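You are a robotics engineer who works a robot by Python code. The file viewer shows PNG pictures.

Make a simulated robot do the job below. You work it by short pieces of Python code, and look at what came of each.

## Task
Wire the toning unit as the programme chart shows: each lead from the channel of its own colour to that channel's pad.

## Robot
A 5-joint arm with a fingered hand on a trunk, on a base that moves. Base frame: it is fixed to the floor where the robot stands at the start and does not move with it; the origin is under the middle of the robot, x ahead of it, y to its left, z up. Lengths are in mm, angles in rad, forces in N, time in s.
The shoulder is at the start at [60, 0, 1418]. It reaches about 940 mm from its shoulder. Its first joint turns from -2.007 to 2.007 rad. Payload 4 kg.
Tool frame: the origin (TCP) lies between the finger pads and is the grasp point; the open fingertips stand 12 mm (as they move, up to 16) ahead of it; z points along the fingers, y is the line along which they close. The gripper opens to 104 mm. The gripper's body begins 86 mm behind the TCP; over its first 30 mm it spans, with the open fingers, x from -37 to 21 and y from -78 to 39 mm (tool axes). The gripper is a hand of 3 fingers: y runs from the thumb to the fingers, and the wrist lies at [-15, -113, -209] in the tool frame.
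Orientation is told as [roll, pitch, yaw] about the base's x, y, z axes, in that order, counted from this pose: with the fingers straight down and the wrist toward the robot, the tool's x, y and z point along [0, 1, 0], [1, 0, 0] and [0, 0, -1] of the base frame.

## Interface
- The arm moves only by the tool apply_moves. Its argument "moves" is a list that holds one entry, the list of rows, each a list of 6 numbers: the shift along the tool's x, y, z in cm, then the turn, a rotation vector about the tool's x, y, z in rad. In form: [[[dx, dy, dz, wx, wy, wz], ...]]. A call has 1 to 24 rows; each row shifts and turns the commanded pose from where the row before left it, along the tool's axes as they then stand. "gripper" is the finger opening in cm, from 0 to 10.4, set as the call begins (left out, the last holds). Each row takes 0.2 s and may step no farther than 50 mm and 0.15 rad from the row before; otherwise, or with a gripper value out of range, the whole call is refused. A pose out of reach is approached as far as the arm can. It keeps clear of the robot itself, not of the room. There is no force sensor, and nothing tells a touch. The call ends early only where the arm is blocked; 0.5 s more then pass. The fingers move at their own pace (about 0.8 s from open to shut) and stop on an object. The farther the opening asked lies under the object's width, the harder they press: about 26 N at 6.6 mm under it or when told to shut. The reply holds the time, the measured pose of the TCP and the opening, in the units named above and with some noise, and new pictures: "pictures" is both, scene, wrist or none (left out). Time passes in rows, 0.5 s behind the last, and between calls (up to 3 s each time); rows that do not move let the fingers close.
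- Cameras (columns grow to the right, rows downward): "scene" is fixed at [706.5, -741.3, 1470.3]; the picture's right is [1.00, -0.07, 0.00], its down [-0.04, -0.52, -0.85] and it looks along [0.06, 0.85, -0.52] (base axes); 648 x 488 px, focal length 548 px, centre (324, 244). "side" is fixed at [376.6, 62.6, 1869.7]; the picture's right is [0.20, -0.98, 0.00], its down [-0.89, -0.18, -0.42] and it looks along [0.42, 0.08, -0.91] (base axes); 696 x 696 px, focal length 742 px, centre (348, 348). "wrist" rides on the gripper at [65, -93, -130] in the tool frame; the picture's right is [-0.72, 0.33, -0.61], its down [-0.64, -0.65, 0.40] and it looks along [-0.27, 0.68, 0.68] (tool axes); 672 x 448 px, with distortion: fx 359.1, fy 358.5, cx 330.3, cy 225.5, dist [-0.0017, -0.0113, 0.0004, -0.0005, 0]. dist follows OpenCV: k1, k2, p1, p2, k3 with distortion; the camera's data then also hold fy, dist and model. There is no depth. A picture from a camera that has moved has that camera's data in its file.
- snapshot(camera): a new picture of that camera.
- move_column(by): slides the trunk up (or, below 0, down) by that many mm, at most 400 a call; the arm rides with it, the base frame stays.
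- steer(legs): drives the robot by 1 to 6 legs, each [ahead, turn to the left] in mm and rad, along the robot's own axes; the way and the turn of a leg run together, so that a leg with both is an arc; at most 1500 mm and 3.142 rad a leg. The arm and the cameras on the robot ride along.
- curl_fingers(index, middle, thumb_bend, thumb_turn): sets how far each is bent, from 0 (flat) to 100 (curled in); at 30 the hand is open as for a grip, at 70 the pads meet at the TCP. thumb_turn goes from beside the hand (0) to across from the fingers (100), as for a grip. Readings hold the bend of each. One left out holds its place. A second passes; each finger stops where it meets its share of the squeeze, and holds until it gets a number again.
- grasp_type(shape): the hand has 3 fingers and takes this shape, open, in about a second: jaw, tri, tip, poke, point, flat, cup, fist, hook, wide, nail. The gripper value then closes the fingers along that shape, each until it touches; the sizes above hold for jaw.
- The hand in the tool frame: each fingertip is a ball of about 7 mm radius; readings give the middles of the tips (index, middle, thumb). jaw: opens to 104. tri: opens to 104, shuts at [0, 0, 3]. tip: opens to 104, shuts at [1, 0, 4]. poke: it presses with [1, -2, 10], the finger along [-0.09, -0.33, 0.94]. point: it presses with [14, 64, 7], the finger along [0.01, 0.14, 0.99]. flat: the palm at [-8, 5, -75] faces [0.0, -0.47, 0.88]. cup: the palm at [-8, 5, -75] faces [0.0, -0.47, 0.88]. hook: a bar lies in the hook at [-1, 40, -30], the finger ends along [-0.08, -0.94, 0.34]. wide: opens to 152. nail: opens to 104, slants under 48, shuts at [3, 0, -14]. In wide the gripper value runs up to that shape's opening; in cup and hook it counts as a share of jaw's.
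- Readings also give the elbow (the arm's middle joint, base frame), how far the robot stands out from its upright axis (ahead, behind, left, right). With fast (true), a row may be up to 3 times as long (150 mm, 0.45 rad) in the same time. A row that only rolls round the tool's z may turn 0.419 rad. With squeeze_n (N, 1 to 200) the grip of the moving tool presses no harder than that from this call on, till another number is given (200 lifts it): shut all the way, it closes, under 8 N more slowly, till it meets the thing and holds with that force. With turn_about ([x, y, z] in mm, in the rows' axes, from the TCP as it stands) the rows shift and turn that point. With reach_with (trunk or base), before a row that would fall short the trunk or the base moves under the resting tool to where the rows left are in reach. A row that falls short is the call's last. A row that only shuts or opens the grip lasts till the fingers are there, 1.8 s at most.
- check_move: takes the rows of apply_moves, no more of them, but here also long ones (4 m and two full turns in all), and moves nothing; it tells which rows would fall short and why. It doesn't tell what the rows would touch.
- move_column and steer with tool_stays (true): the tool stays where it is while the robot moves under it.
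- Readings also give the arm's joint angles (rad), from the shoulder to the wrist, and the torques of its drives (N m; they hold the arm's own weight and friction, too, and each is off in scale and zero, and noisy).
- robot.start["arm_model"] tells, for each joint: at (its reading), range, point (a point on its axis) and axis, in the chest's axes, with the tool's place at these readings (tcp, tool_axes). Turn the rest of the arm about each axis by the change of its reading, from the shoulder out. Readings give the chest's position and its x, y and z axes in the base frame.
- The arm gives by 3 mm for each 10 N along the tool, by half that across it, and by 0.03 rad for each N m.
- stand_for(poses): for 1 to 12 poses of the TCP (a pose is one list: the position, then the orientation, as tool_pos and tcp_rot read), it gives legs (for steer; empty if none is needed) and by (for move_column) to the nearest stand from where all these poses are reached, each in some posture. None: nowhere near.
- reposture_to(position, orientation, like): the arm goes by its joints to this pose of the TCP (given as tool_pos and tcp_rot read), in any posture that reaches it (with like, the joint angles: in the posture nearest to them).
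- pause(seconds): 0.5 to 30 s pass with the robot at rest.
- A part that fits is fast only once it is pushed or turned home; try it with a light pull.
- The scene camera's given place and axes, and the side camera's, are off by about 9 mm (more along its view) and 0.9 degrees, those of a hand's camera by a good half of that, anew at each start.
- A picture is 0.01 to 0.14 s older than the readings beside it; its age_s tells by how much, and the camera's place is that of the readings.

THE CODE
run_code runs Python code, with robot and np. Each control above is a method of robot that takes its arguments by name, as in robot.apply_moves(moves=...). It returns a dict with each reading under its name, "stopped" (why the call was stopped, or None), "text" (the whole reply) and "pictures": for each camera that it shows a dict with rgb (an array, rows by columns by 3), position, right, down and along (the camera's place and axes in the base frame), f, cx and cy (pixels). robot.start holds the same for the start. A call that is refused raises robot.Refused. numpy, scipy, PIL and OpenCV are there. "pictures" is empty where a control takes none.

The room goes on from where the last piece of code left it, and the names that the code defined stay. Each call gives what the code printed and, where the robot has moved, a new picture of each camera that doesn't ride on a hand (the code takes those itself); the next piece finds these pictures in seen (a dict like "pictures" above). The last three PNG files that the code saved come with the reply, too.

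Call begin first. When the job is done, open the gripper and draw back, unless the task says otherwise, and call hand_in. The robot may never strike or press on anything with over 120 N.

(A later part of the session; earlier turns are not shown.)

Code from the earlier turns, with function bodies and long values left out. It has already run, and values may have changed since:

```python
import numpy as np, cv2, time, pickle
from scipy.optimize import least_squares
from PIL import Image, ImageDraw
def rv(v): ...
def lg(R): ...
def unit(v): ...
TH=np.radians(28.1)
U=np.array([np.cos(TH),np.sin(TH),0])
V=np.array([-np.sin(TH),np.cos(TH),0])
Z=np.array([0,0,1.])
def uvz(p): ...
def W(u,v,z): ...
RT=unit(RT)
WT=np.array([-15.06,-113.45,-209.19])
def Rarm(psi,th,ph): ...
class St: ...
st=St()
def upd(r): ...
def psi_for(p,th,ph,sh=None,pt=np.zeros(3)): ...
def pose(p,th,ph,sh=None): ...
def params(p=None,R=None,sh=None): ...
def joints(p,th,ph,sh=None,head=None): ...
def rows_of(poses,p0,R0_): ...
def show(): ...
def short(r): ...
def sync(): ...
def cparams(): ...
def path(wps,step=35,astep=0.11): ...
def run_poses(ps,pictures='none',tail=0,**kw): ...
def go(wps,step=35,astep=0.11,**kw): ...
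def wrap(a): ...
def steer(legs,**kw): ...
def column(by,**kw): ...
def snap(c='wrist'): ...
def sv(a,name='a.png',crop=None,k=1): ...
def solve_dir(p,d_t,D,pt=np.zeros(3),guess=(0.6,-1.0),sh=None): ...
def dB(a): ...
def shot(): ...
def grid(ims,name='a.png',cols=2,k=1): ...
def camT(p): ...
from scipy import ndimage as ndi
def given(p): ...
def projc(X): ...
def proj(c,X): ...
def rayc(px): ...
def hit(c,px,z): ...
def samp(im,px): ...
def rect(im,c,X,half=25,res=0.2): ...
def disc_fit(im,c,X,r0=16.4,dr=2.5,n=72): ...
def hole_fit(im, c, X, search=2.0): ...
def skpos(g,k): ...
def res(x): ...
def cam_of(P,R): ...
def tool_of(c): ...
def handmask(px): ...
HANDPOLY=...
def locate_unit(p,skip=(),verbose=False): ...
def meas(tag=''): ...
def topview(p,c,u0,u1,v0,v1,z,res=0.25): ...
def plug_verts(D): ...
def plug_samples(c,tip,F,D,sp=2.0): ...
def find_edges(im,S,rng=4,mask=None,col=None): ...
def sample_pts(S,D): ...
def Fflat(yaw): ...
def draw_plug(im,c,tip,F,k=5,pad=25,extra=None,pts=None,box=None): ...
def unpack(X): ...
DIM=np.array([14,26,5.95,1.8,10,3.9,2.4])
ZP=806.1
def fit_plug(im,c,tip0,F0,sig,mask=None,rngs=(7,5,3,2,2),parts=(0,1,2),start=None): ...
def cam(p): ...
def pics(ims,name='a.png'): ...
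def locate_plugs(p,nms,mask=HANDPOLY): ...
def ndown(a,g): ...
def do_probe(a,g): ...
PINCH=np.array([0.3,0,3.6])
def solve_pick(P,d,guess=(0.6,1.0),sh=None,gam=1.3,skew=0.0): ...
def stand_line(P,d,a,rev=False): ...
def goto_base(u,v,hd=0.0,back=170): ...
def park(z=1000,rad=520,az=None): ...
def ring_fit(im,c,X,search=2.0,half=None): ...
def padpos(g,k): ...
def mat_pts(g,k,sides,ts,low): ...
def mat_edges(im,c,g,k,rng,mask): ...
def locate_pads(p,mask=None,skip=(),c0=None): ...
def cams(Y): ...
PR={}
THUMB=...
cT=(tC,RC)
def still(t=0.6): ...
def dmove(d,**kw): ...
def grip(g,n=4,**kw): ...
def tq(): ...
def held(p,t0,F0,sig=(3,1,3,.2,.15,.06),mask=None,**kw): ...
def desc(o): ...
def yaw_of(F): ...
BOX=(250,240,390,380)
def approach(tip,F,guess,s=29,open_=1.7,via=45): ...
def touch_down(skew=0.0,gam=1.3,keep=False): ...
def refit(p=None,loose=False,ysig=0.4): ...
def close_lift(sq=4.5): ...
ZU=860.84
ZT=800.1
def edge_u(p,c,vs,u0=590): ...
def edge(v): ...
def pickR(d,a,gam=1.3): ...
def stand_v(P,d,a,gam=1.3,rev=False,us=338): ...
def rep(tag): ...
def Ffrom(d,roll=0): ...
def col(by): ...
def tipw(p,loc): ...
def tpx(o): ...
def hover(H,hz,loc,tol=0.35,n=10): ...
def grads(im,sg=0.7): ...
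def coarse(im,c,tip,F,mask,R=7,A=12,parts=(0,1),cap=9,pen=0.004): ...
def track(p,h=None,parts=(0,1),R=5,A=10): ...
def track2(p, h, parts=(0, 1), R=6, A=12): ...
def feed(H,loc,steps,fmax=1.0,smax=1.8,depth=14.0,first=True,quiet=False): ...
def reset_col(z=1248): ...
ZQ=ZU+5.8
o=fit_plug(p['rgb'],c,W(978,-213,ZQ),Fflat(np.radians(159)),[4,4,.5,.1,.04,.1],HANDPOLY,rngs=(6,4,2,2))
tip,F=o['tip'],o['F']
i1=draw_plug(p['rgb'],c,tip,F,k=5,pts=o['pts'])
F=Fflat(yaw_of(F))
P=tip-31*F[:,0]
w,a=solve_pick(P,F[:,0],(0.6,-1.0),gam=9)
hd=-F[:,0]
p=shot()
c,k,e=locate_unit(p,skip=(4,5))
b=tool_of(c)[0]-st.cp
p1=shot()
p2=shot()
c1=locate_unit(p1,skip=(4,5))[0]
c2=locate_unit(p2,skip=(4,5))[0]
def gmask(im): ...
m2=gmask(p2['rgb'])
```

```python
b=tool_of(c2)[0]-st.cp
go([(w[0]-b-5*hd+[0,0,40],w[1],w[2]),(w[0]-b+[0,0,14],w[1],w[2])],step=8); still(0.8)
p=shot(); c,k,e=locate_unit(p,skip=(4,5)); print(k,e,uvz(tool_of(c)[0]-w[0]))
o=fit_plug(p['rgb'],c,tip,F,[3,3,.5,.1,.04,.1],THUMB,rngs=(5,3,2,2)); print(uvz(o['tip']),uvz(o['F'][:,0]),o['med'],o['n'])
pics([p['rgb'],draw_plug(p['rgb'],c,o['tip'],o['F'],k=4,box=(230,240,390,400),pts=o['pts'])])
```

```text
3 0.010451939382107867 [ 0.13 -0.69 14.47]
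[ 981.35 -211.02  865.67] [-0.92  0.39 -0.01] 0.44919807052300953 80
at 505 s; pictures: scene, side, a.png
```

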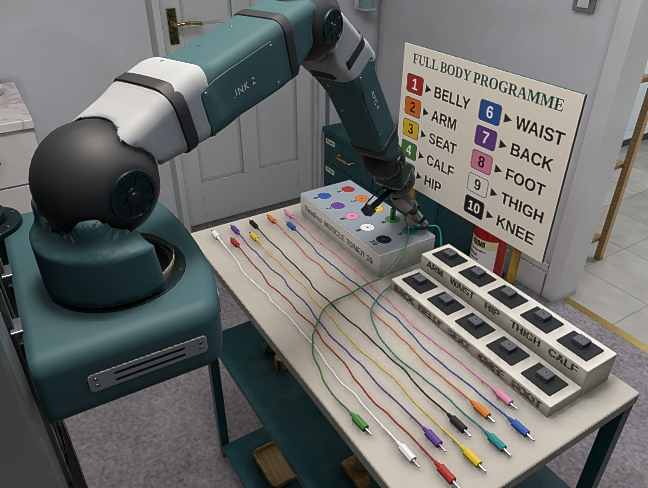

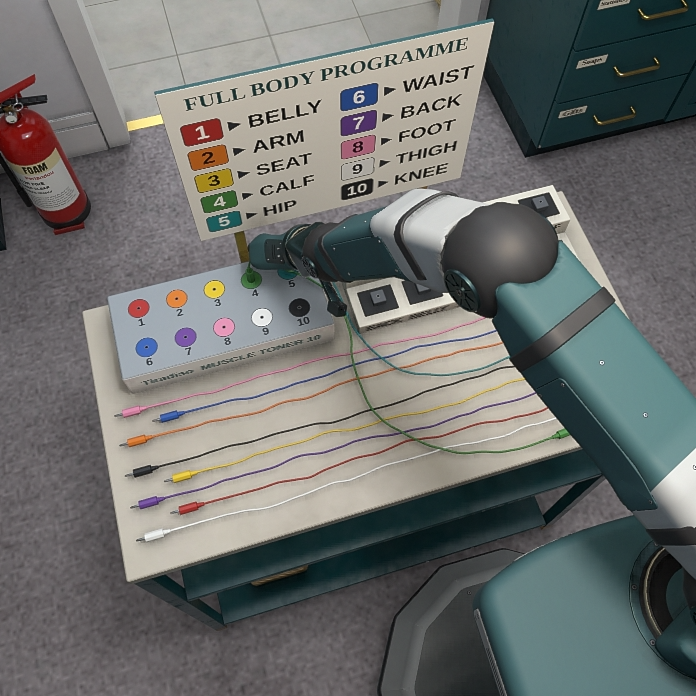

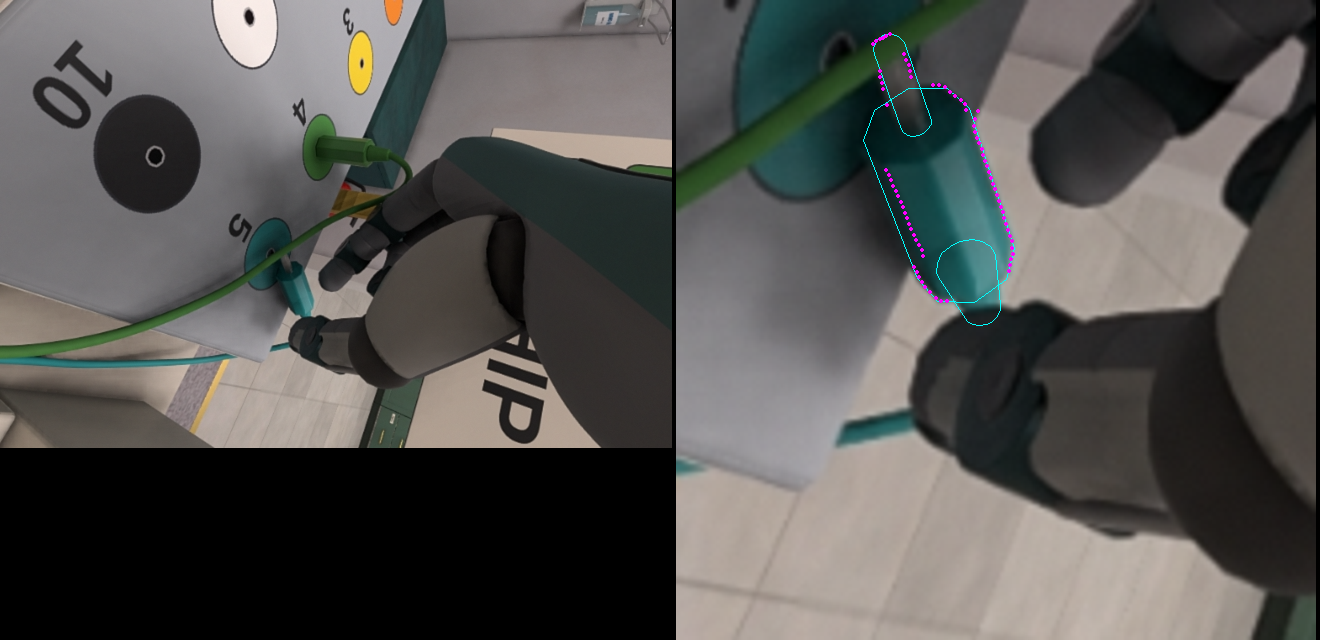

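```python
lib19 = r'''
def fit_multi(vs,tip0,F0,sig,rngs=(5,3,2,2),parts=(0,1,2)):
    sig=np.array(sig,float); x=np.zeros(6); ctr=np.array([-27.,0,0])
    def ps(x):
        F=F0@rv(x[3:]); return tip0+F0@(x[:3]+ctr)-F@ctr,F
    for rng in rngs:
        E=[]
        for im,c,mask in vs:
            S,_=plug_samples(c,*ps(x),DIM,sp=1.5); e,ok,_=find_edges(im,S,rng,mask); ok&=np.isin(S[:,0],parts); E.append((c,sample_pts(S[ok],DIM),e[ok],S[ok,6:8]))
        def f(x):
            t,F=ps(x); return np.r_[np.concatenate([((proj(c,t+P@F.T)-e)*n).sum(1)/0.5 for c,P,e,n in E]),x/sig]
        s=least_squares(f,x,x_scale=[1,1,1,.03,.03,.03],loss='soft_l1'); x=s.x
    t,F=ps(x); return dict(tip=t,F=F,x=x,n=len(s.fun),med=np.median(np.abs(s.fun[:-6]))*.5)
'''
exec(lib19); open('lib19.py','w').write(lib19)
o=fit_multi([(p1['rgb'],c1,HANDPOLY),(p2['rgb'],c2,HANDPOLY),(p['rgb'],c,THUMB)],tip,F,[3,3,1,.2,.08,.1]); print(uvz(o['tip']),uvz(o['F'][:,0]),o['med'])
tip,F=o['tip'],o['F']; P=tip-31*F[:,0]; print(uvz(P))
Pt,Rt=tool_of(c); e=P-(Pt+Rt@PINCH); print(uvz(e)); dmove(e*[1,1,0],tail=1); dmove([0,0,e[2]+5],step=4,tail=2); t0=tq()
for i in range(7):
    col(-1); dt=tq()-t0; p=shot(); c,k,_=locate_unit(p,skip=(4,5)); Pt,Rt=tool_of(c); e=P-(Pt+Rt@PINCH); print(uvz(-e),round(dt[3],2))
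    if dt[3]>0.35 or e[2]>0.3: break
st.h=dict(tip=Rt.T@(tip-Pt),F=Rt.T@F,n=0,med=0); print(desc(st.h))
ims=[draw_plug(p['rgb'],cT,st.h['tip'],st.h['F'],k=4,box=BOX)]
grip(0,8,squeeze_n=4); print(st.r['fingertips']); ims.append(draw_plug(shot()['rgb'],cT,st.h['tip'],st.h['F'],k=4,box=BOX))
col(10); still(); print(st.r['fingertips']); ims.append(draw_plug(shot()['rgb'],cT,st.h['tip'],st.h['F'],k=4,box=BOX)); pics(ims)
```

```text
[ 978.28 -212.33  867.74] [-0.93  0.35  0.02] 0.32980469157224424
[1007.27 -223.32  867.19]
[  0.8    1.05 -13.91]
[-0.38  0.88  4.14] 0.04
[-0.69  1.56  4.43] 0.38
tip [ 25.98  -1.26 -11.99] s 29.7 h 4.5 y -0.5 a -40.0 dy -1.5 n 0 med 0.00
[[1.0, 8.2, 5.2], [-8.7, -2.5, -55.6], [-0.7, -12.2, 2.8]]
[[2.6, 1.7, 3.0], [-9.8, -4.1, -54.8], [-1.2, -10.1, 3.0]]
at 512 s; pictures: scene, side, a.png
```

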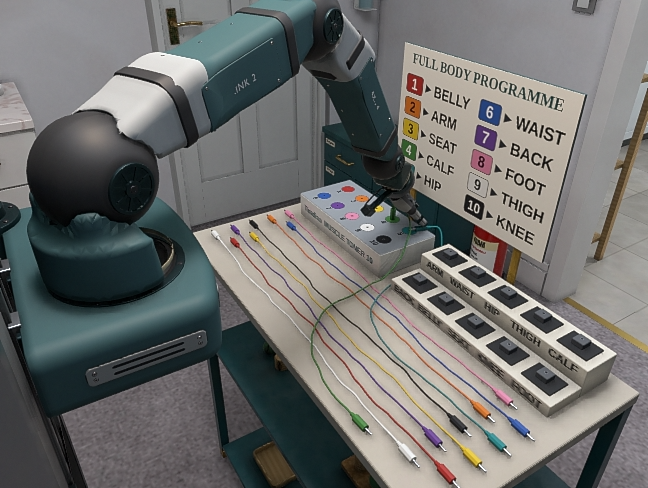

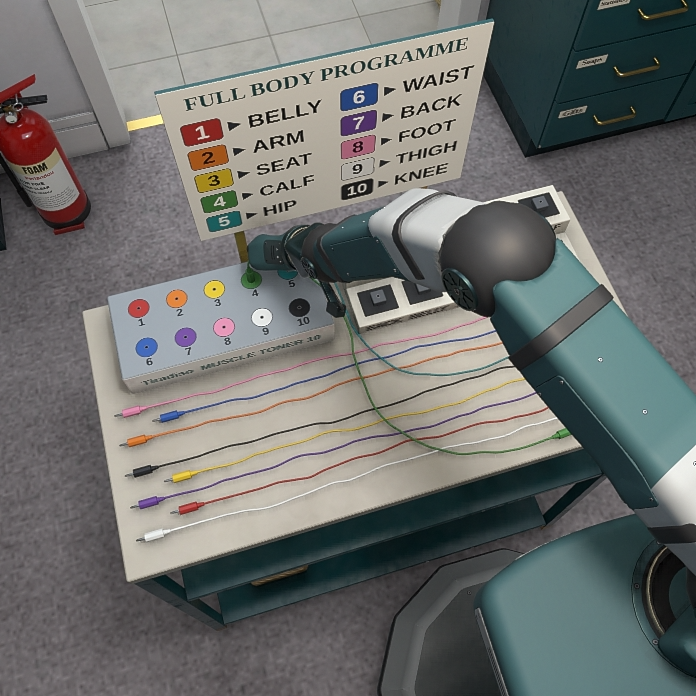

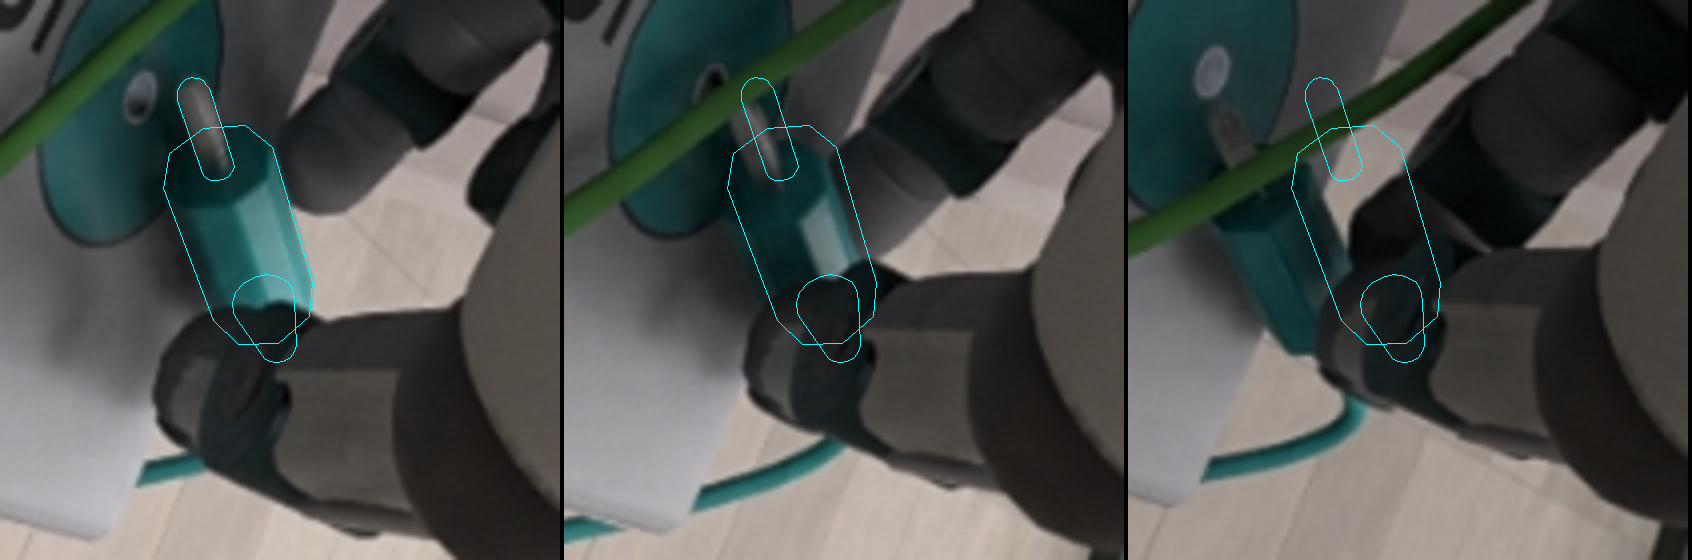

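```python
grip(1.8,5,squeeze_n=8); col(4); still()
p=shot(); c,k,_=locate_unit(p,skip=(4,5))
o=fit_plug(p['rgb'],c,tip*[1,1,0]+[0,0,ZQ],Fflat(yaw_of(F)),[4,4,.2,.1,.01,.15],THUMB,rngs=(7,5,3,2,2)); tip,F=o['tip'],Fflat(yaw_of(o['F'])); print(uvz(tip),np.degrees(yaw_of(F)),o['med'],o['n'])
ims=[draw_plug(p['rgb'],c,tip,F,k=4,box=BOX,pts=o['pts'])]
P=tip-27*F[:,0]; P[2]=ZQ+2; w,a=solve_pick(P,F[:,0],w[1:],gam=1.3); print(a)
b=tool_of(c)[0]-st.cp; go([(w[0]-b+[0,0,14],w[1],w[2])],astep=0.05,tail=2)
for it in range(3):
    p=shot(); c,k,_=locate_unit(p,skip=(4,5)); Pt,Rt=tool_of(c); e=P-(Pt+Rt@PINCH); print(uvz(e))
    if it and np.linalg.norm(e[:2])<0.8: break
    dmove(e+[0,0,6],step=4,tail=2)
t0=tq()
for i in range(12):
    col(-1); dt=tq()-t0; p=shot(); c,k,_=locate_unit(p,skip=(4,5)); Pt,Rt=tool_of(c); e=P-(Pt+Rt@PINCH); print(uvz(-e),round(dt[3],2))
    if dt[3]>0.6: break
st.h=dict(tip=Rt.T@(tip-Pt),F=Rt.T@F,n=0,med=0); print(desc(st.h))
ims.append(draw_plug(p['rgb'],cT,st.h['tip'],st.h['F'],k=4,box=BOX))
grip(0,12,squeeze_n=2); print(st.r['fingertips']); ims.append(draw_plug(shot()['rgb'],cT,st.h['tip'],st.h['F'],k=4,box=BOX))
col(10); still(); print(st.r['fingertips']); ims.append(draw_plug(shot()['rgb'],cT,st.h['tip'],st.h['F'],k=4,box=BOX)); grid(ims)
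```

```text
[ 979.4  -205.5   866.41] 148.59486907713833 0.7597088049507712 57
-32.74745467953776
[ -0.31  -0.06 -13.41]
[ 0.28  0.84 -7.82]
[ 0.77  0.78 -6.1 ]
[-0.17  0.47  4.74] 0.01
[-0.11  0.52  3.73] 0.16
[-0.28  0.32  3.46] 0.2
[-0.37  0.71  1.88] 0.03
[-0.12  0.94  1.02] 0.12
[-0.35  1.18  0.74] 0.28
[0.   1.36 0.4 ] 0.62
tip [23.84 -1.06 -8.43] s 26.3 h 2.7 y -1.1 a -32.8 dy 0.1 n 0 med 0.00
[[0.2, 12.1, 4.9], [-9.1, -2.8, -50.2], [0.0, -11.9, 3.4]]
[[1.7, 11.2, 4.5], [-9.1, -2.8, -50.2], [0.0, -11.9, 3.4]]
at 529 s; pictures: scene, side, a.png
```

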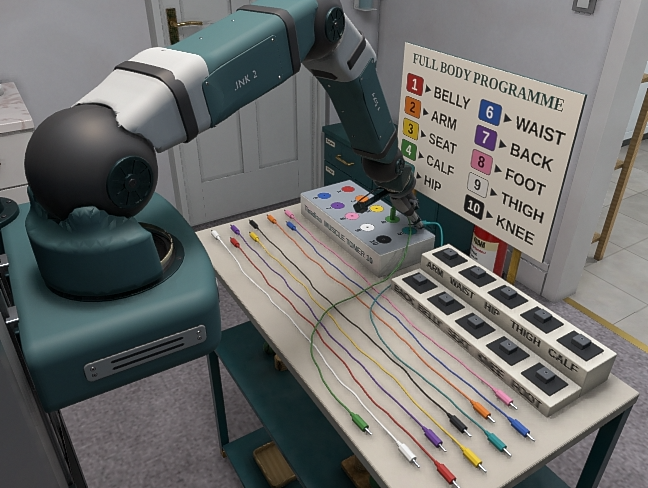

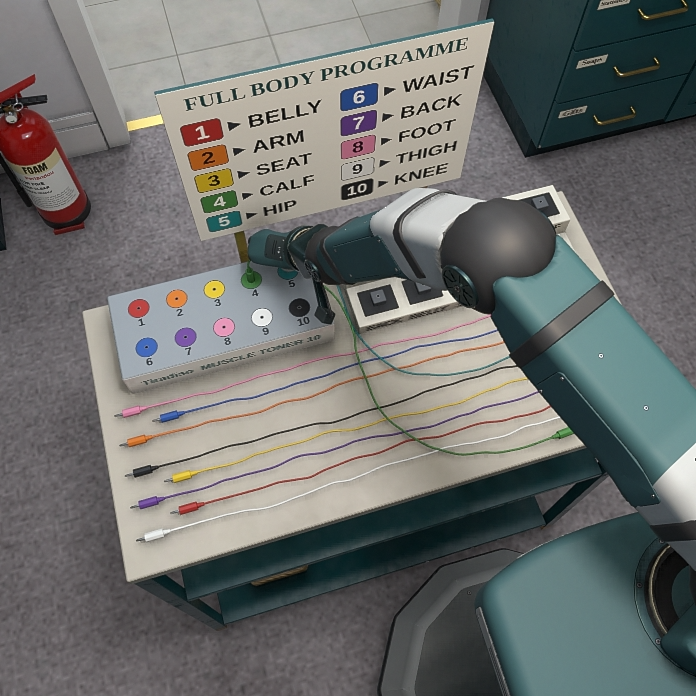

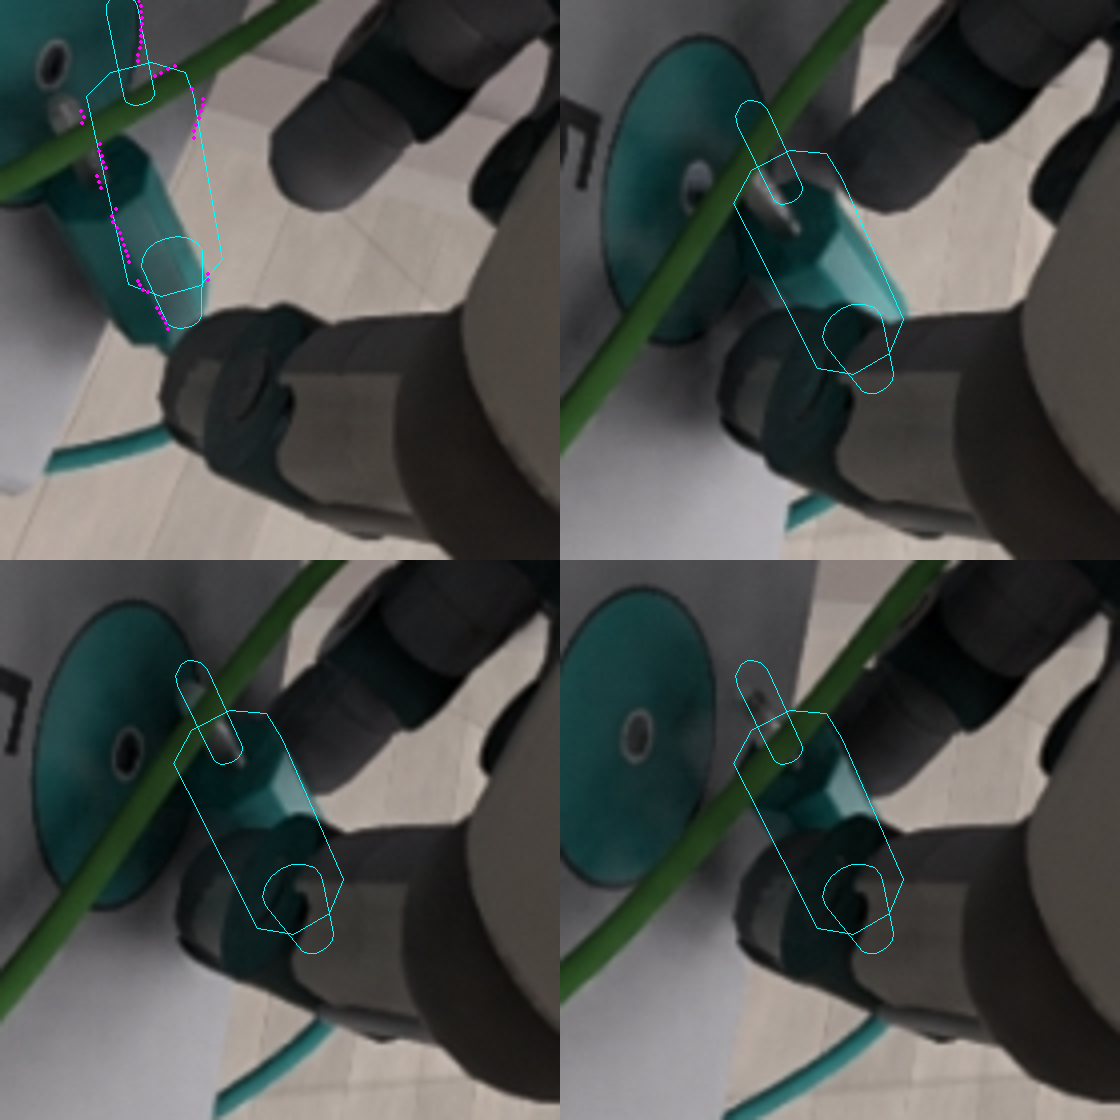

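```python
dmove(W(-14,0,20),step=5); dmove(W(-8,0,45),step=7); dmove(W(-90,-10,0),step=10,tail=2)
print(st.r['fingertips']); p=shot()
pics([p['rgb'],np.array(Image.fromarray(p['rgb']).crop(BOX).resize((560,560),Image.BICUBIC))])
```

```text
[[2.3, 4.9, 5.1], [-8.9, -4.3, -49.7], [0.2, -6.4, 4.1]]
at 535 s; pictures: scene, side, a.png
```

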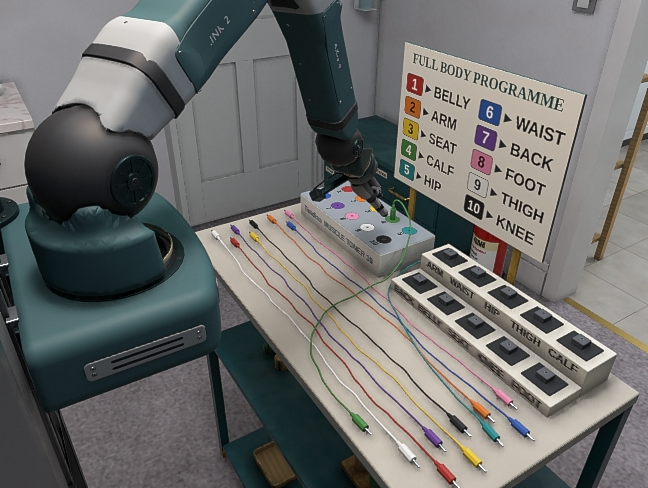

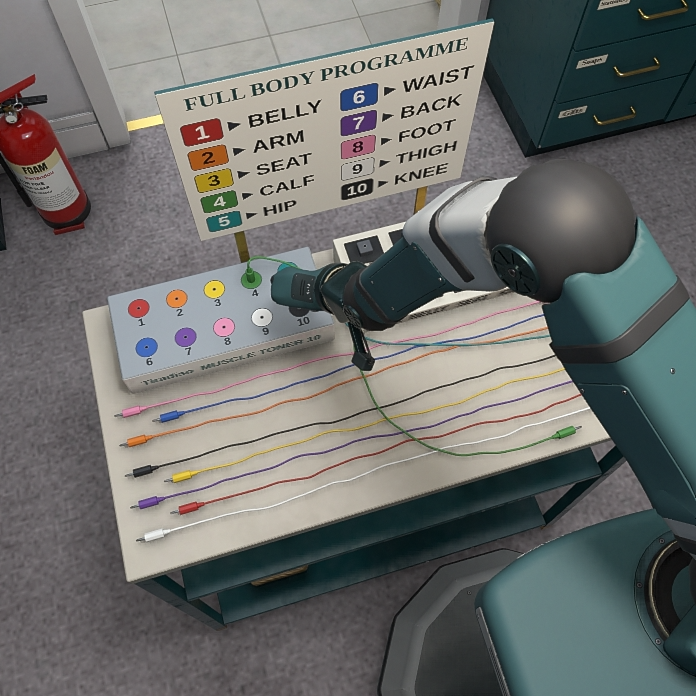

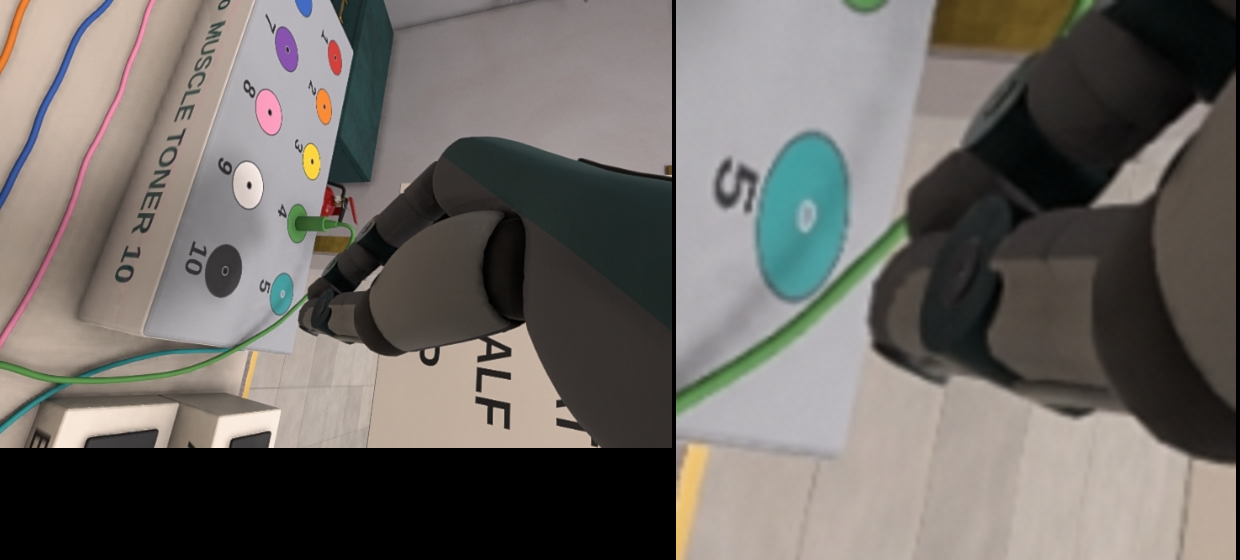

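```python
grip(1.7,3,squeeze_n=8); dmove(W(-50,0,30)); reset_col()
go([(W(770,-680,930),np.radians(80),np.radians(-20))]); still(0.8); p=shot(); c,k,e=locate_pads(p); print(k,e,uvz(tool_of(c)[0]-p['tp']))
tv=topview(p,c,580,880,-760,-480,ZP,0.5)
go([(W(560,-900,1050),np.radians(45),0)]); still(0.6); q1=shot()
go([(W(330,-980,1050),np.radians(45),0)]); still(0.6); q2=shot()
park(); pics([p['rgb'],tv]); grid([q1,q2],'b.png')
```

```text
138 0.06450410214452545 [ 0.29 -0.64  0.89]
!! ['out of reach, approached as far as the arm can: row 5 (row 5: joint 3 at its end (1 is at the shoulder); short by 22.0 mm and 0.035 rad)']
at 551 s; pictures: scene, side, a.png, b.png
```

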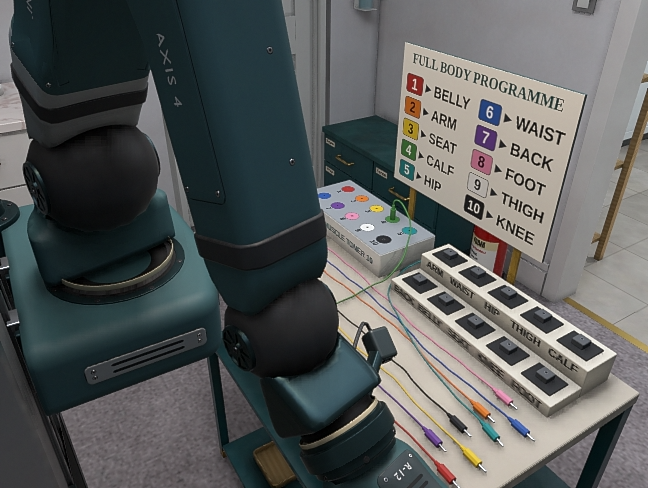

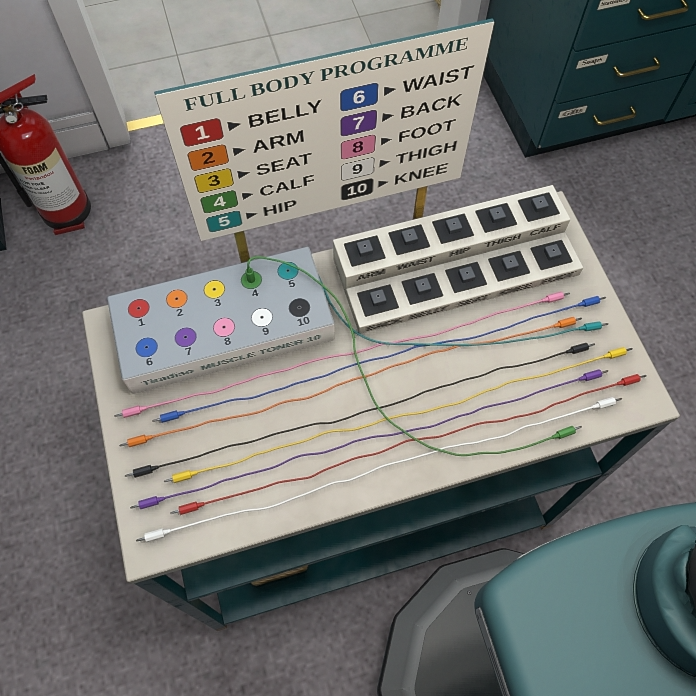

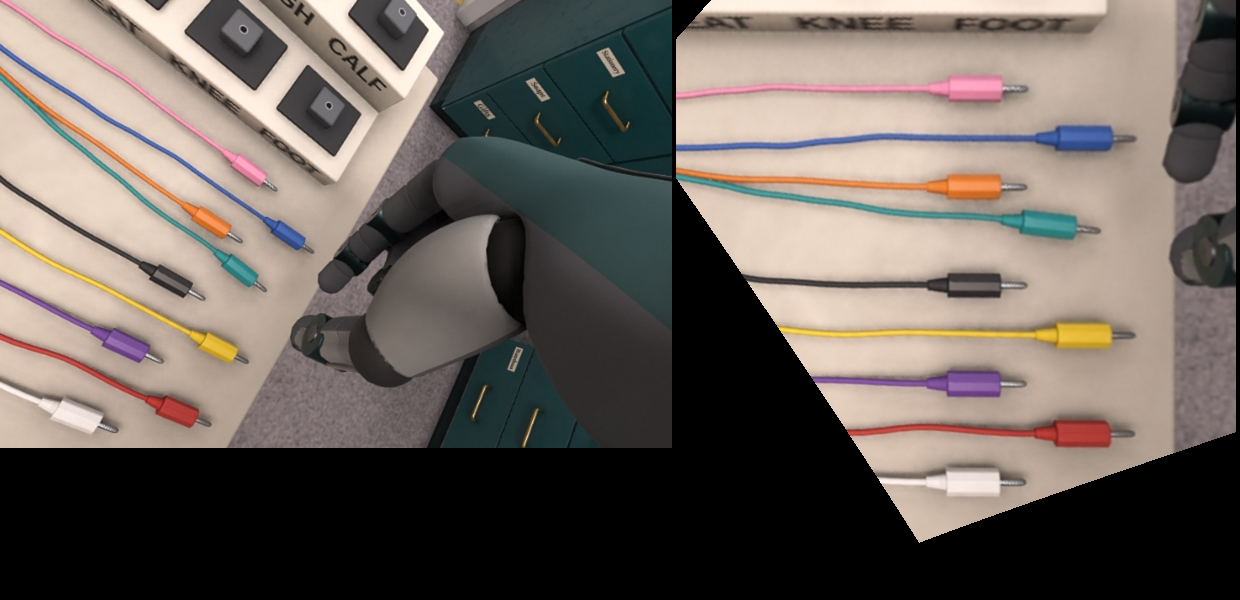

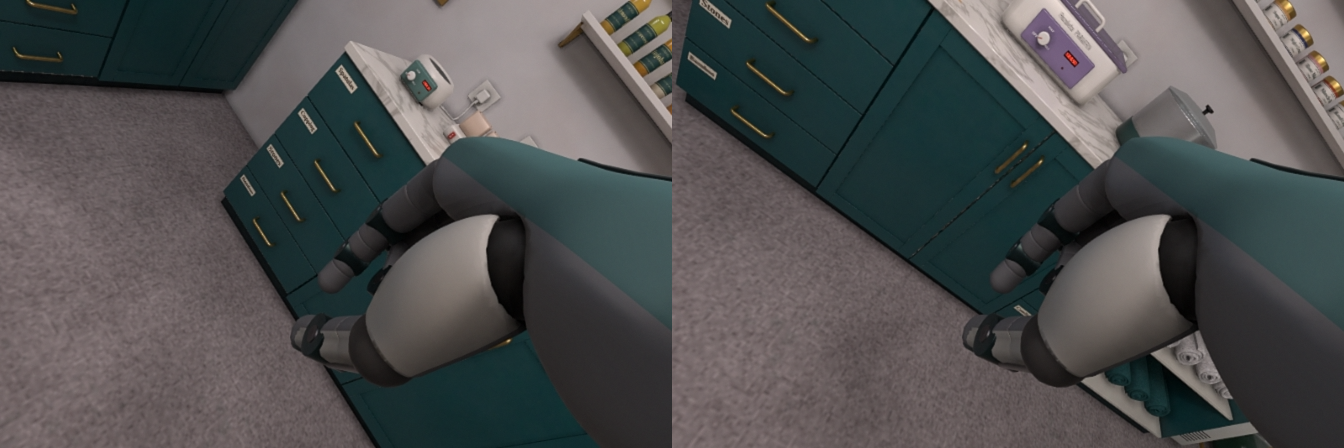

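```python
lib20 = r'''
def swing(w,step=35,**kw):
    _,th,ph,_=cparams(); a=st.cp-st.sh; b=np.array(w[0])-st.sh
    r0,r1=np.hypot(*a[:2]),np.hypot(*b[:2]); a0=np.arctan2(a[1],a[0]); da=wrap(np.arctan2(b[1],b[0])-a0); n=max(1,int(abs(da)/0.25)+1); wps=[]
    for k in range(1,n+1):
        t=k/n; r=r0+(r1-r0)*t; wps.append((st.sh+[r*np.cos(a0+da*t),r*np.sin(a0+da*t),a[2]+(b[2]-a[2])*t],th+(w[1]-th)*t,ph+(w[2]-ph)*t))
    return go(wps,step=step,**kw)
def park(z=1010,rad=520,az=None):
    az=st.head if az is None else az
    return swing((st.sh*[1,1,0]+[rad*np.cos(az),rad*np.sin(az),z],0.65,0.0))
'''
exec(lib20); open('lib20.py','w').write(lib20)
print(uvz(hit(cam(q1),(222,203),0)[0]),uvz(hit(cam(q1),(340,385),0)[0]),uvz(hit(cam(q2),(8,95),0)[0]),uvz(hit(cam(q2),(308,310),0)[0]))
o=fit_plug(p['rgb'],c,W(764.5,-692,ZP),Fflat(np.radians(-94)),[4,4,.1,.05,.01,.1],HANDPOLY); print(uvz(o['tip']),np.degrees(yaw_of(o['F'])),o['med']); PR['teal']=np.r_[uvz(o['tip'])[:2],yaw_of(o['F'])]
for u in (620,700,780,850):
    vs=np.arange(-745,-718,0.1); I=samp(p['rgb'],proj(c,np.array([W(u,v,ZT) for v in vs]))).mean(1); print(u,vs[ndi.gaussian_filter1d(I,4,order=1).argmax()])
park(); show()
```

```text
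[ 1059.31 -1828.17     0.  ] [  134.93 -1840.19     0.  ] [ 1090.59 -1835.04     0.  ] [ -245.85 -1843.66     0.  ]
[ 764.56 -692.28  806.09] -96.85528293887414 0.11321374892638929
620 -722.899999999995
700 -731.3999999999969
780 -731.899999999997
850 -736.9999999999982
uvz [ 857.57 -487.71 1010.9 ] az/th/ph deg [-3.65 37.3   0.27] off 0.0002 w 17.1 q [ 0.03  0.59  2.28 -0.65  0.01] sh [ 340.14 -470.04 1250.89] head -1.7 err [-0.82 -3.07  0.9 ] [ 0.18  0.15 -0.44]
at 556 s; pictures: scene, side
```

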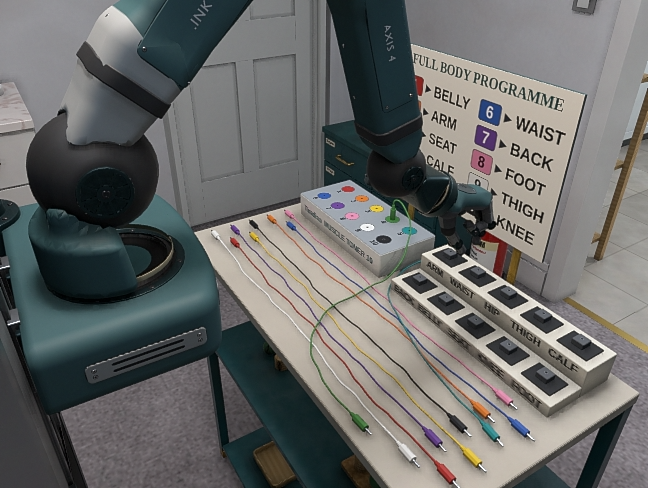

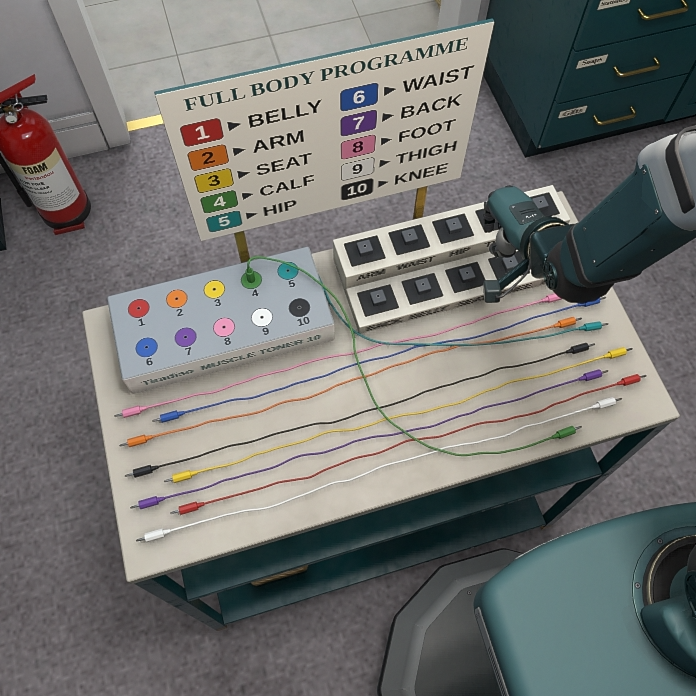

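```python
def redge(u): return -731.4-0.0068*(u-700)
def base_gap(cu,cv):
    return np.hypot(max(588-cu,0),max(-732-cv,0))
REV=(2.5,-2.1)
def plan_rev(P,d,a,rho,gam=0.5):
    R=pickR(d,a,gam); w=P+R@(WT-PINCH); r=R@RT; h=-unit([r[0],r[1],0]); sh=w-rho*h; ce=uvz(sh-60*h)
    return ce[0],ce[1],np.degrees(np.arctan2(h@V,h@U))
tip=W(*PR['teal'][:2],ZP); F=Fflat(PR['teal'][2]); d=F[:,0]; P0=tip-27*d; Pf=P0+d*((redge(760)-10-uvz(P0)[1])/(d@V))
cu,cv,hd_=plan_rev(Pf,d,44,565); print(cu,cv,hd_,base_gap(cu,cv))
sh=W(cu,cv,1180)+60*rv([0,0,np.radians(hd_)])@U
for P_ in (P0,Pf,P0+[0,0,50]):
    w,a=solve_pick(P_,d,REV,sh=sh); print(a,np.degrees(w[1:]),joints(*w,sh=sh,head=TH+np.radians(hd_)))
goto_base(cu,cv,hd_,back=170); show()
```

```text
383.7141914227126 -965.3592271386265 36.059208582284384 310.1438706097755
64.40446507961883 [ 158.99 -105.01] None
43.23279816102148 [ 143.46 -121.53] {'q1': np.float64(6.382106293667533e-06), 'up': np.float64(-0.1464257961659155), 'el': np.float64(1.0354303040554091), 'wr': np.float64(1.6148322542924962), 'ph': np.float64(-2.12117514241944), 'D': np.float64(606.2265139368841), 'rho': np.float64(562.1827253705234)}
64.40446507961883 [ 158.99 -105.01] {'q1': np.float64(-0.13237092197918576), 'up': np.float64(0.25020230690244244), 'el': np.float64(0.21163315924807602), 'wr': np.float64(2.31298853721037), 'ph': np.float64(-1.8327983811972004), 'D': np.float64(693.6998866213577), 'rho': np.float64(649.6453557494627)}
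base [ 108.22 -464.19 1251.5 ] head -1.8 []
base [  233.98 -1051.56  1251.1 ] head -78.2 []
base [  234.02 -1051.69  1251.1 ] head 36.1 []
base [ 374.19 -948.22 1250.8 ] head 35.9 []
uvz [ 840.9  -610.43 1009.9 ] az/th/ph deg [34.18 37.3   0.31] off 0.0009 w 17.1 q [ 0.03  0.59  2.28 -0.65  0.01] sh [ 422.77 -913.01 1250.76] head 35.9 err [-0.82 -3.07  0.9 ] [ 0.18  0.15 -0.44]
at 571 s; pictures: scene, side
```

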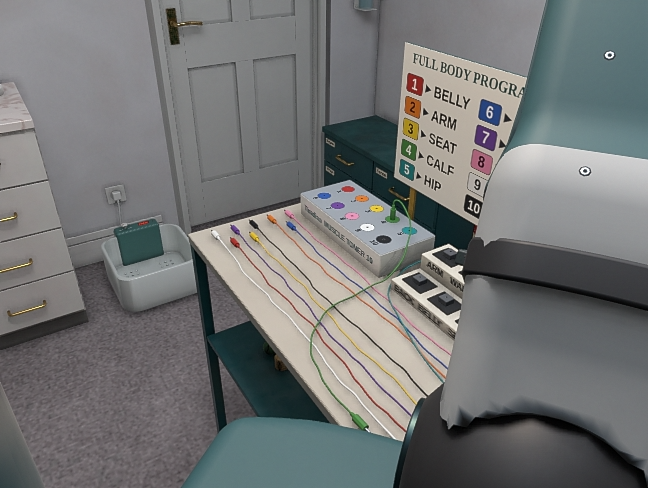

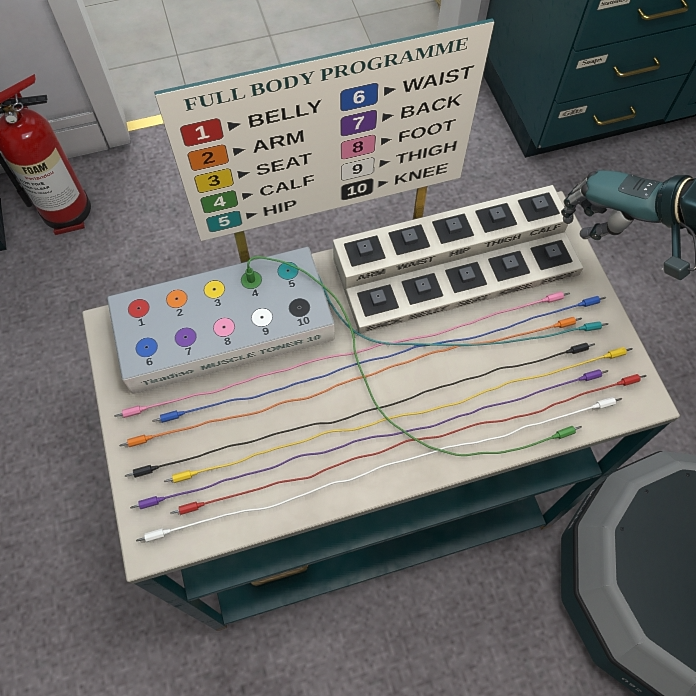

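```python
lib21 = r'''
NAT=(0.6,1.0); REV=(2.5,-2.1)
def ndown(a,g): a,g=np.radians([a,g]); return np.array([-np.sin(a)*np.cos(g),np.sin(g),np.cos(a)*np.cos(g)])
def ori(P,a,gam,fam,sh=None): return solve_dir(P,ndown(a,gam),-Z,pt=PINCH,guess=fam,sh=sh)
def yaw_hand(w,sh=None):
    y=pose(*w,sh=sh)[1][:,1]; d=np.cross(Z,y); return np.degrees(np.arctan2(d@V,d@U))
def okj(w,sh=None):
    j=joints(*w,sh=sh); return j is not None and j['D']<688 and -1.85<j['wr']<2.09 and j['el']<2.3 and j['rho']>200
def find_flat(p,c,tip,F,z,mask,R=9,A=14):
    sc,dx,dy,a=coarse(p['rgb'],c,tip,F,mask,R,A,parts=(0,1,2),pen=0.002)
    ctr=tip-28*F[:,0]; q=proj(c,np.array([ctr,ctr+20*F[:,0]])); Rm=np.array([[np.cos(a),-np.sin(a)],[np.sin(a),np.cos(a)]])
    q=(q-q[0])@Rm.T+q[0]+[dx,dy]; X=hit(c,q,z); d=unit(X[1]-X[0]); F2=Fflat(np.arctan2(d@V,d@U))
    o=fit_plug(p['rgb'],c,X[0]+28*d,F2,[2,2,.1,.05,.01,.05],mask,rngs=(2.5,2,1.5)); o['sc']=sc; o['F']=Fflat(yaw_of(o['F'])); return o
def pinch_w(p): return p['tp']+p['tR']@PINCH
def down_to(tip,F,a,fam,s=27,gam=1.3,z0=None,via=45,press=1.4,open_=1.7):
    z0=ZP if z0 is None else z0
    Pz=lambda tip,F:(tip-s*F[:,0])*[1,1,0]+[0,0,z0+2.8]
    w=ori(Pz(tip,F),a,gam,fam); y=pose(*w)[1][:,1]; print('skew %.1f'%(np.degrees(yaw_of(F))-yaw_hand(w)),'ok',okj(w))
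    go([(w[0]+[0,0,via]-9*y,w[1],w[2])],gripper=open_,squeeze_n=200)
    if st.bad: return False
    b=st.p-st.cp; go([(w[0]-b+[0,0,15]-9*y,w[1],w[2])],step=12); still(0.6)
    p=shot(); c=cam(p); o=find_flat(p,c,tip,F,z0,THUMB,R=12); st.ims=[draw_plug(p['rgb'],c,o['tip'],o['F'],k=3,box=BOX)]
    print('seen',uvz(o['tip']),'yaw %.1f sc %.2f med %.2f'%(np.degrees(yaw_of(o['F'])),o['sc'],o['med']))
    if o['sc']<0.62 or o['med']>0.5: return False
    tip,F=o['tip'],o['F']; e=Pz(tip,F)-pinch_w(p); dmove(e*[1,1,0],step=8); dmove([0,0,e[2]+6],step=5,tail=3)
    for it in range(4):
        p=shot(); c=cam(p); o=find_flat(p,c,tip,F,z0,THUMB,R=5,A=8); tip,F=o['tip'],o['F']; e=Pz(tip,F)-pinch_w(p); y=p['tR'][:,1]
        if o['sc']<0.62 or np.linalg.norm(e[:2])>6: print('lost',o['sc'],e); st.ims.append(draw_plug(p['rgb'],c,tip,F,k=3,box=BOX)); return False
        if abs(e@y)<0.9 and np.linalg.norm(e[:2])<2: break
        dmove(e*[1,1,0],tail=2)
    t0=tq(); col(e[2]+1.5); L=[]
    for i in range(10):
        col(-1.0); dt=abs((tq()-t0)[3]); L.append(round(float(dt),2))
        if dt>press: break
    p=shot(); st.t0=t0; st.press=dt
    Pt=p['tp'].copy(); Pt[2]=z0+2.6-(p['tR']@PINCH)[2]; c=cam_of(Pt,p['tR']); o=find_flat(p,c,tip,F,z0,THUMB,R=4,A=6)
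    st.h=dict(tip=p['tR'].T@(o['tip']-Pt),F=p['tR'].T@o['F'],n=o['n'],med=o['med']); print('touch',L,'z %.1f'%pinch_w(p)[2],desc(st.h))
    st.ims.append(draw_plug(p['rgb'],c,o['tip'],o['F'],k=3,box=BOX)); st.pk=dict(tip=o['tip'],F=o['F'],a=a,fam=fam,gam=gam)
    return True
def gap(): ft=st.r['fingertips']; return round(ft[0][1]-ft[2][1],1)
def view(o=None,k=3,R=6,A=10):
    p=shot(); o=track(p,o,R=R,A=A); st.ims.append(draw_plug(p['rgb'],cT,o['tip'],o['F'],k=k,box=BOX)); print('  gap',gap(),desc(o),'sc %.2f'%o['sc']); return o
'''
exec(lib21); open('lib21.py','w').write(lib21)
reset_col(1185)
w=ori(P0+[0,0,3],44,1.3,REV); print(joints(*w),yaw_hand(w)); w2=ori(Pf,44,0,REV); print(joints(*w2),yaw_hand(w2))
go([(W(740,-720,960),np.radians(90),np.radians(-60)),(W(740,-720,920),w2[1],w2[2])]); show()
ok=down_to(tip,F,44,REV); pics(st.ims+[shot()['rgb']])
```

```text
{'q1': np.float64(-0.0902390146262615), 'up': np.float64(-0.0005073860635028127), 'el': np.float64(0.704193006992885), 'wr': np.float64(1.8092999533874), 'ph': np.float64(-2.109052393122341), 'D': np.float64(654.823902731526), 'rho': np.float64(612.965400308762)} -92.21312047153788
{'q1': np.float64(0.048556142456506635), 'up': np.float64(-0.11179822083063484), 'el': np.float64(0.9890043390236176), 'wr': np.float64(1.652376339531544), 'ph': np.float64(-2.128066017145662), 'D': np.float64(614.0723338959451), 'rho': np.float64(566.9525987008387)} -99.53220919059517
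uvz [ 740.75 -719.86  917.6 ] az/th/ph deg [  37.24  145.01 -121.82] off -0.0024 w 17.1 q [-0.02  1.06  1.43  1.61 -2.13] sh [ 422.17 -913.71 1184.49] head 35.9 err [ 0.6   0.48 -2.4 ] [-0.14 -0.12  0.08]
skew -4.6 ok True
seen [ 764.7  -691.37  806.01] yaw -96.5 sc 0.91 med 0.23
touch [0.0, 0.44, 1.05, 1.18, 1.88] z 809.2 tip [17.7   1.68 24.28] s 26.9 h 2.8 y -0.5 a 44.0 dy 4.6 n 92 med 0.13
at 588 s; pictures: scene, side, a.png
```

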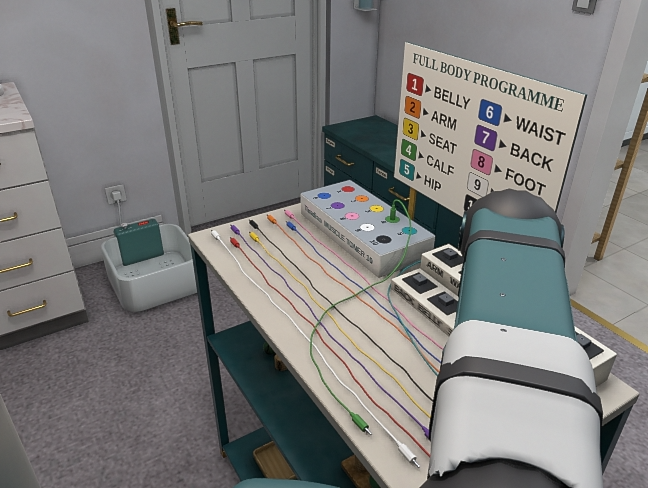

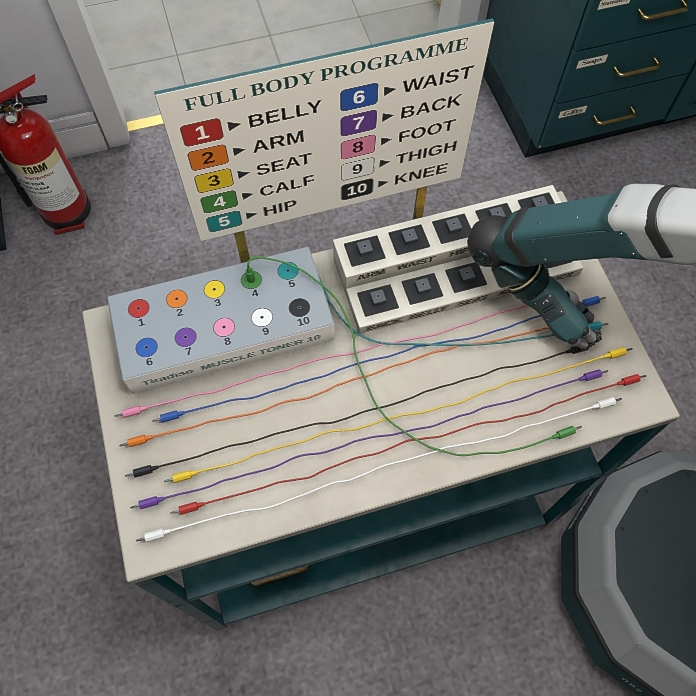

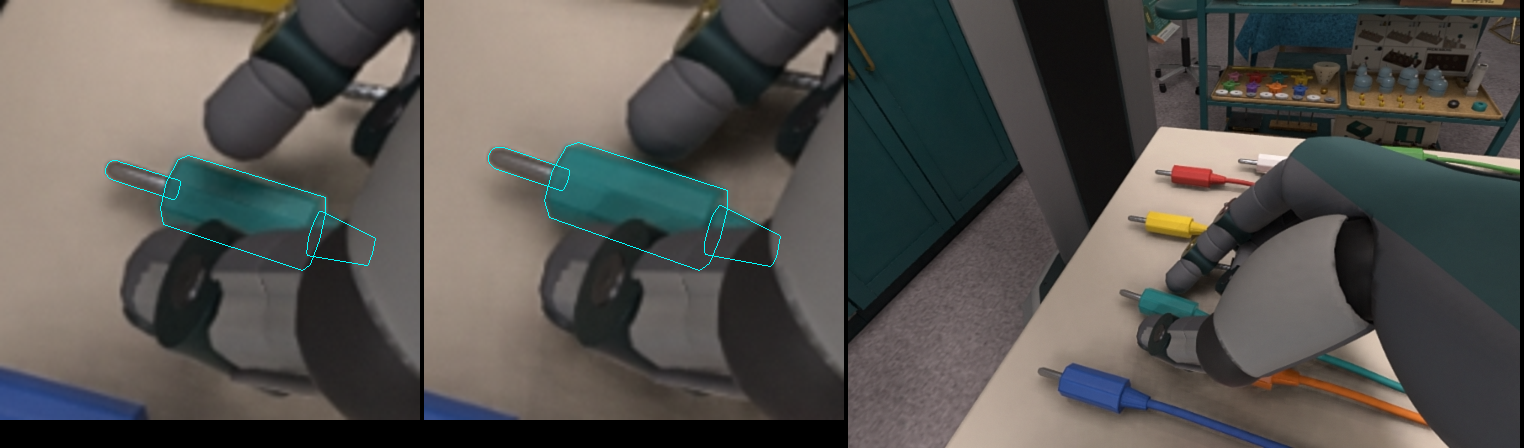

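```python
st.ims=[]
grip(0.8,6,squeeze_n=200); o=view()
col(4); o=view(); print(tq()-st.t0)
col(4); still(0.5); o=view(); print(tq()-st.t0)
pics(st.ims)
```

```text
gap 18.8 tip [15.62 -2.65 26.09] s 27.1 h 3.1 y -1.0 a 49.2 dy -3.5 n 77 med 0.78 sc 0.77
  gap 19.0 tip [16.62 -0.08 24.9 ] s 26.7 h 3.1 y -0.2 a 46.0 dy 0.4 n 76 med 0.16 sc 0.90
[ 1.08  0.78  0.45 -0.13 -0.03]
  gap 20.1 tip [15.93 -0.61 24.96] s 26.3 h 3.2 y -1.1 a 46.8 dy 1.0 n 76 med 0.11 sc 0.92
[0.29 0.22 0.58 0.09 0.06]
at 592 s; pictures: scene, side, a.png
```

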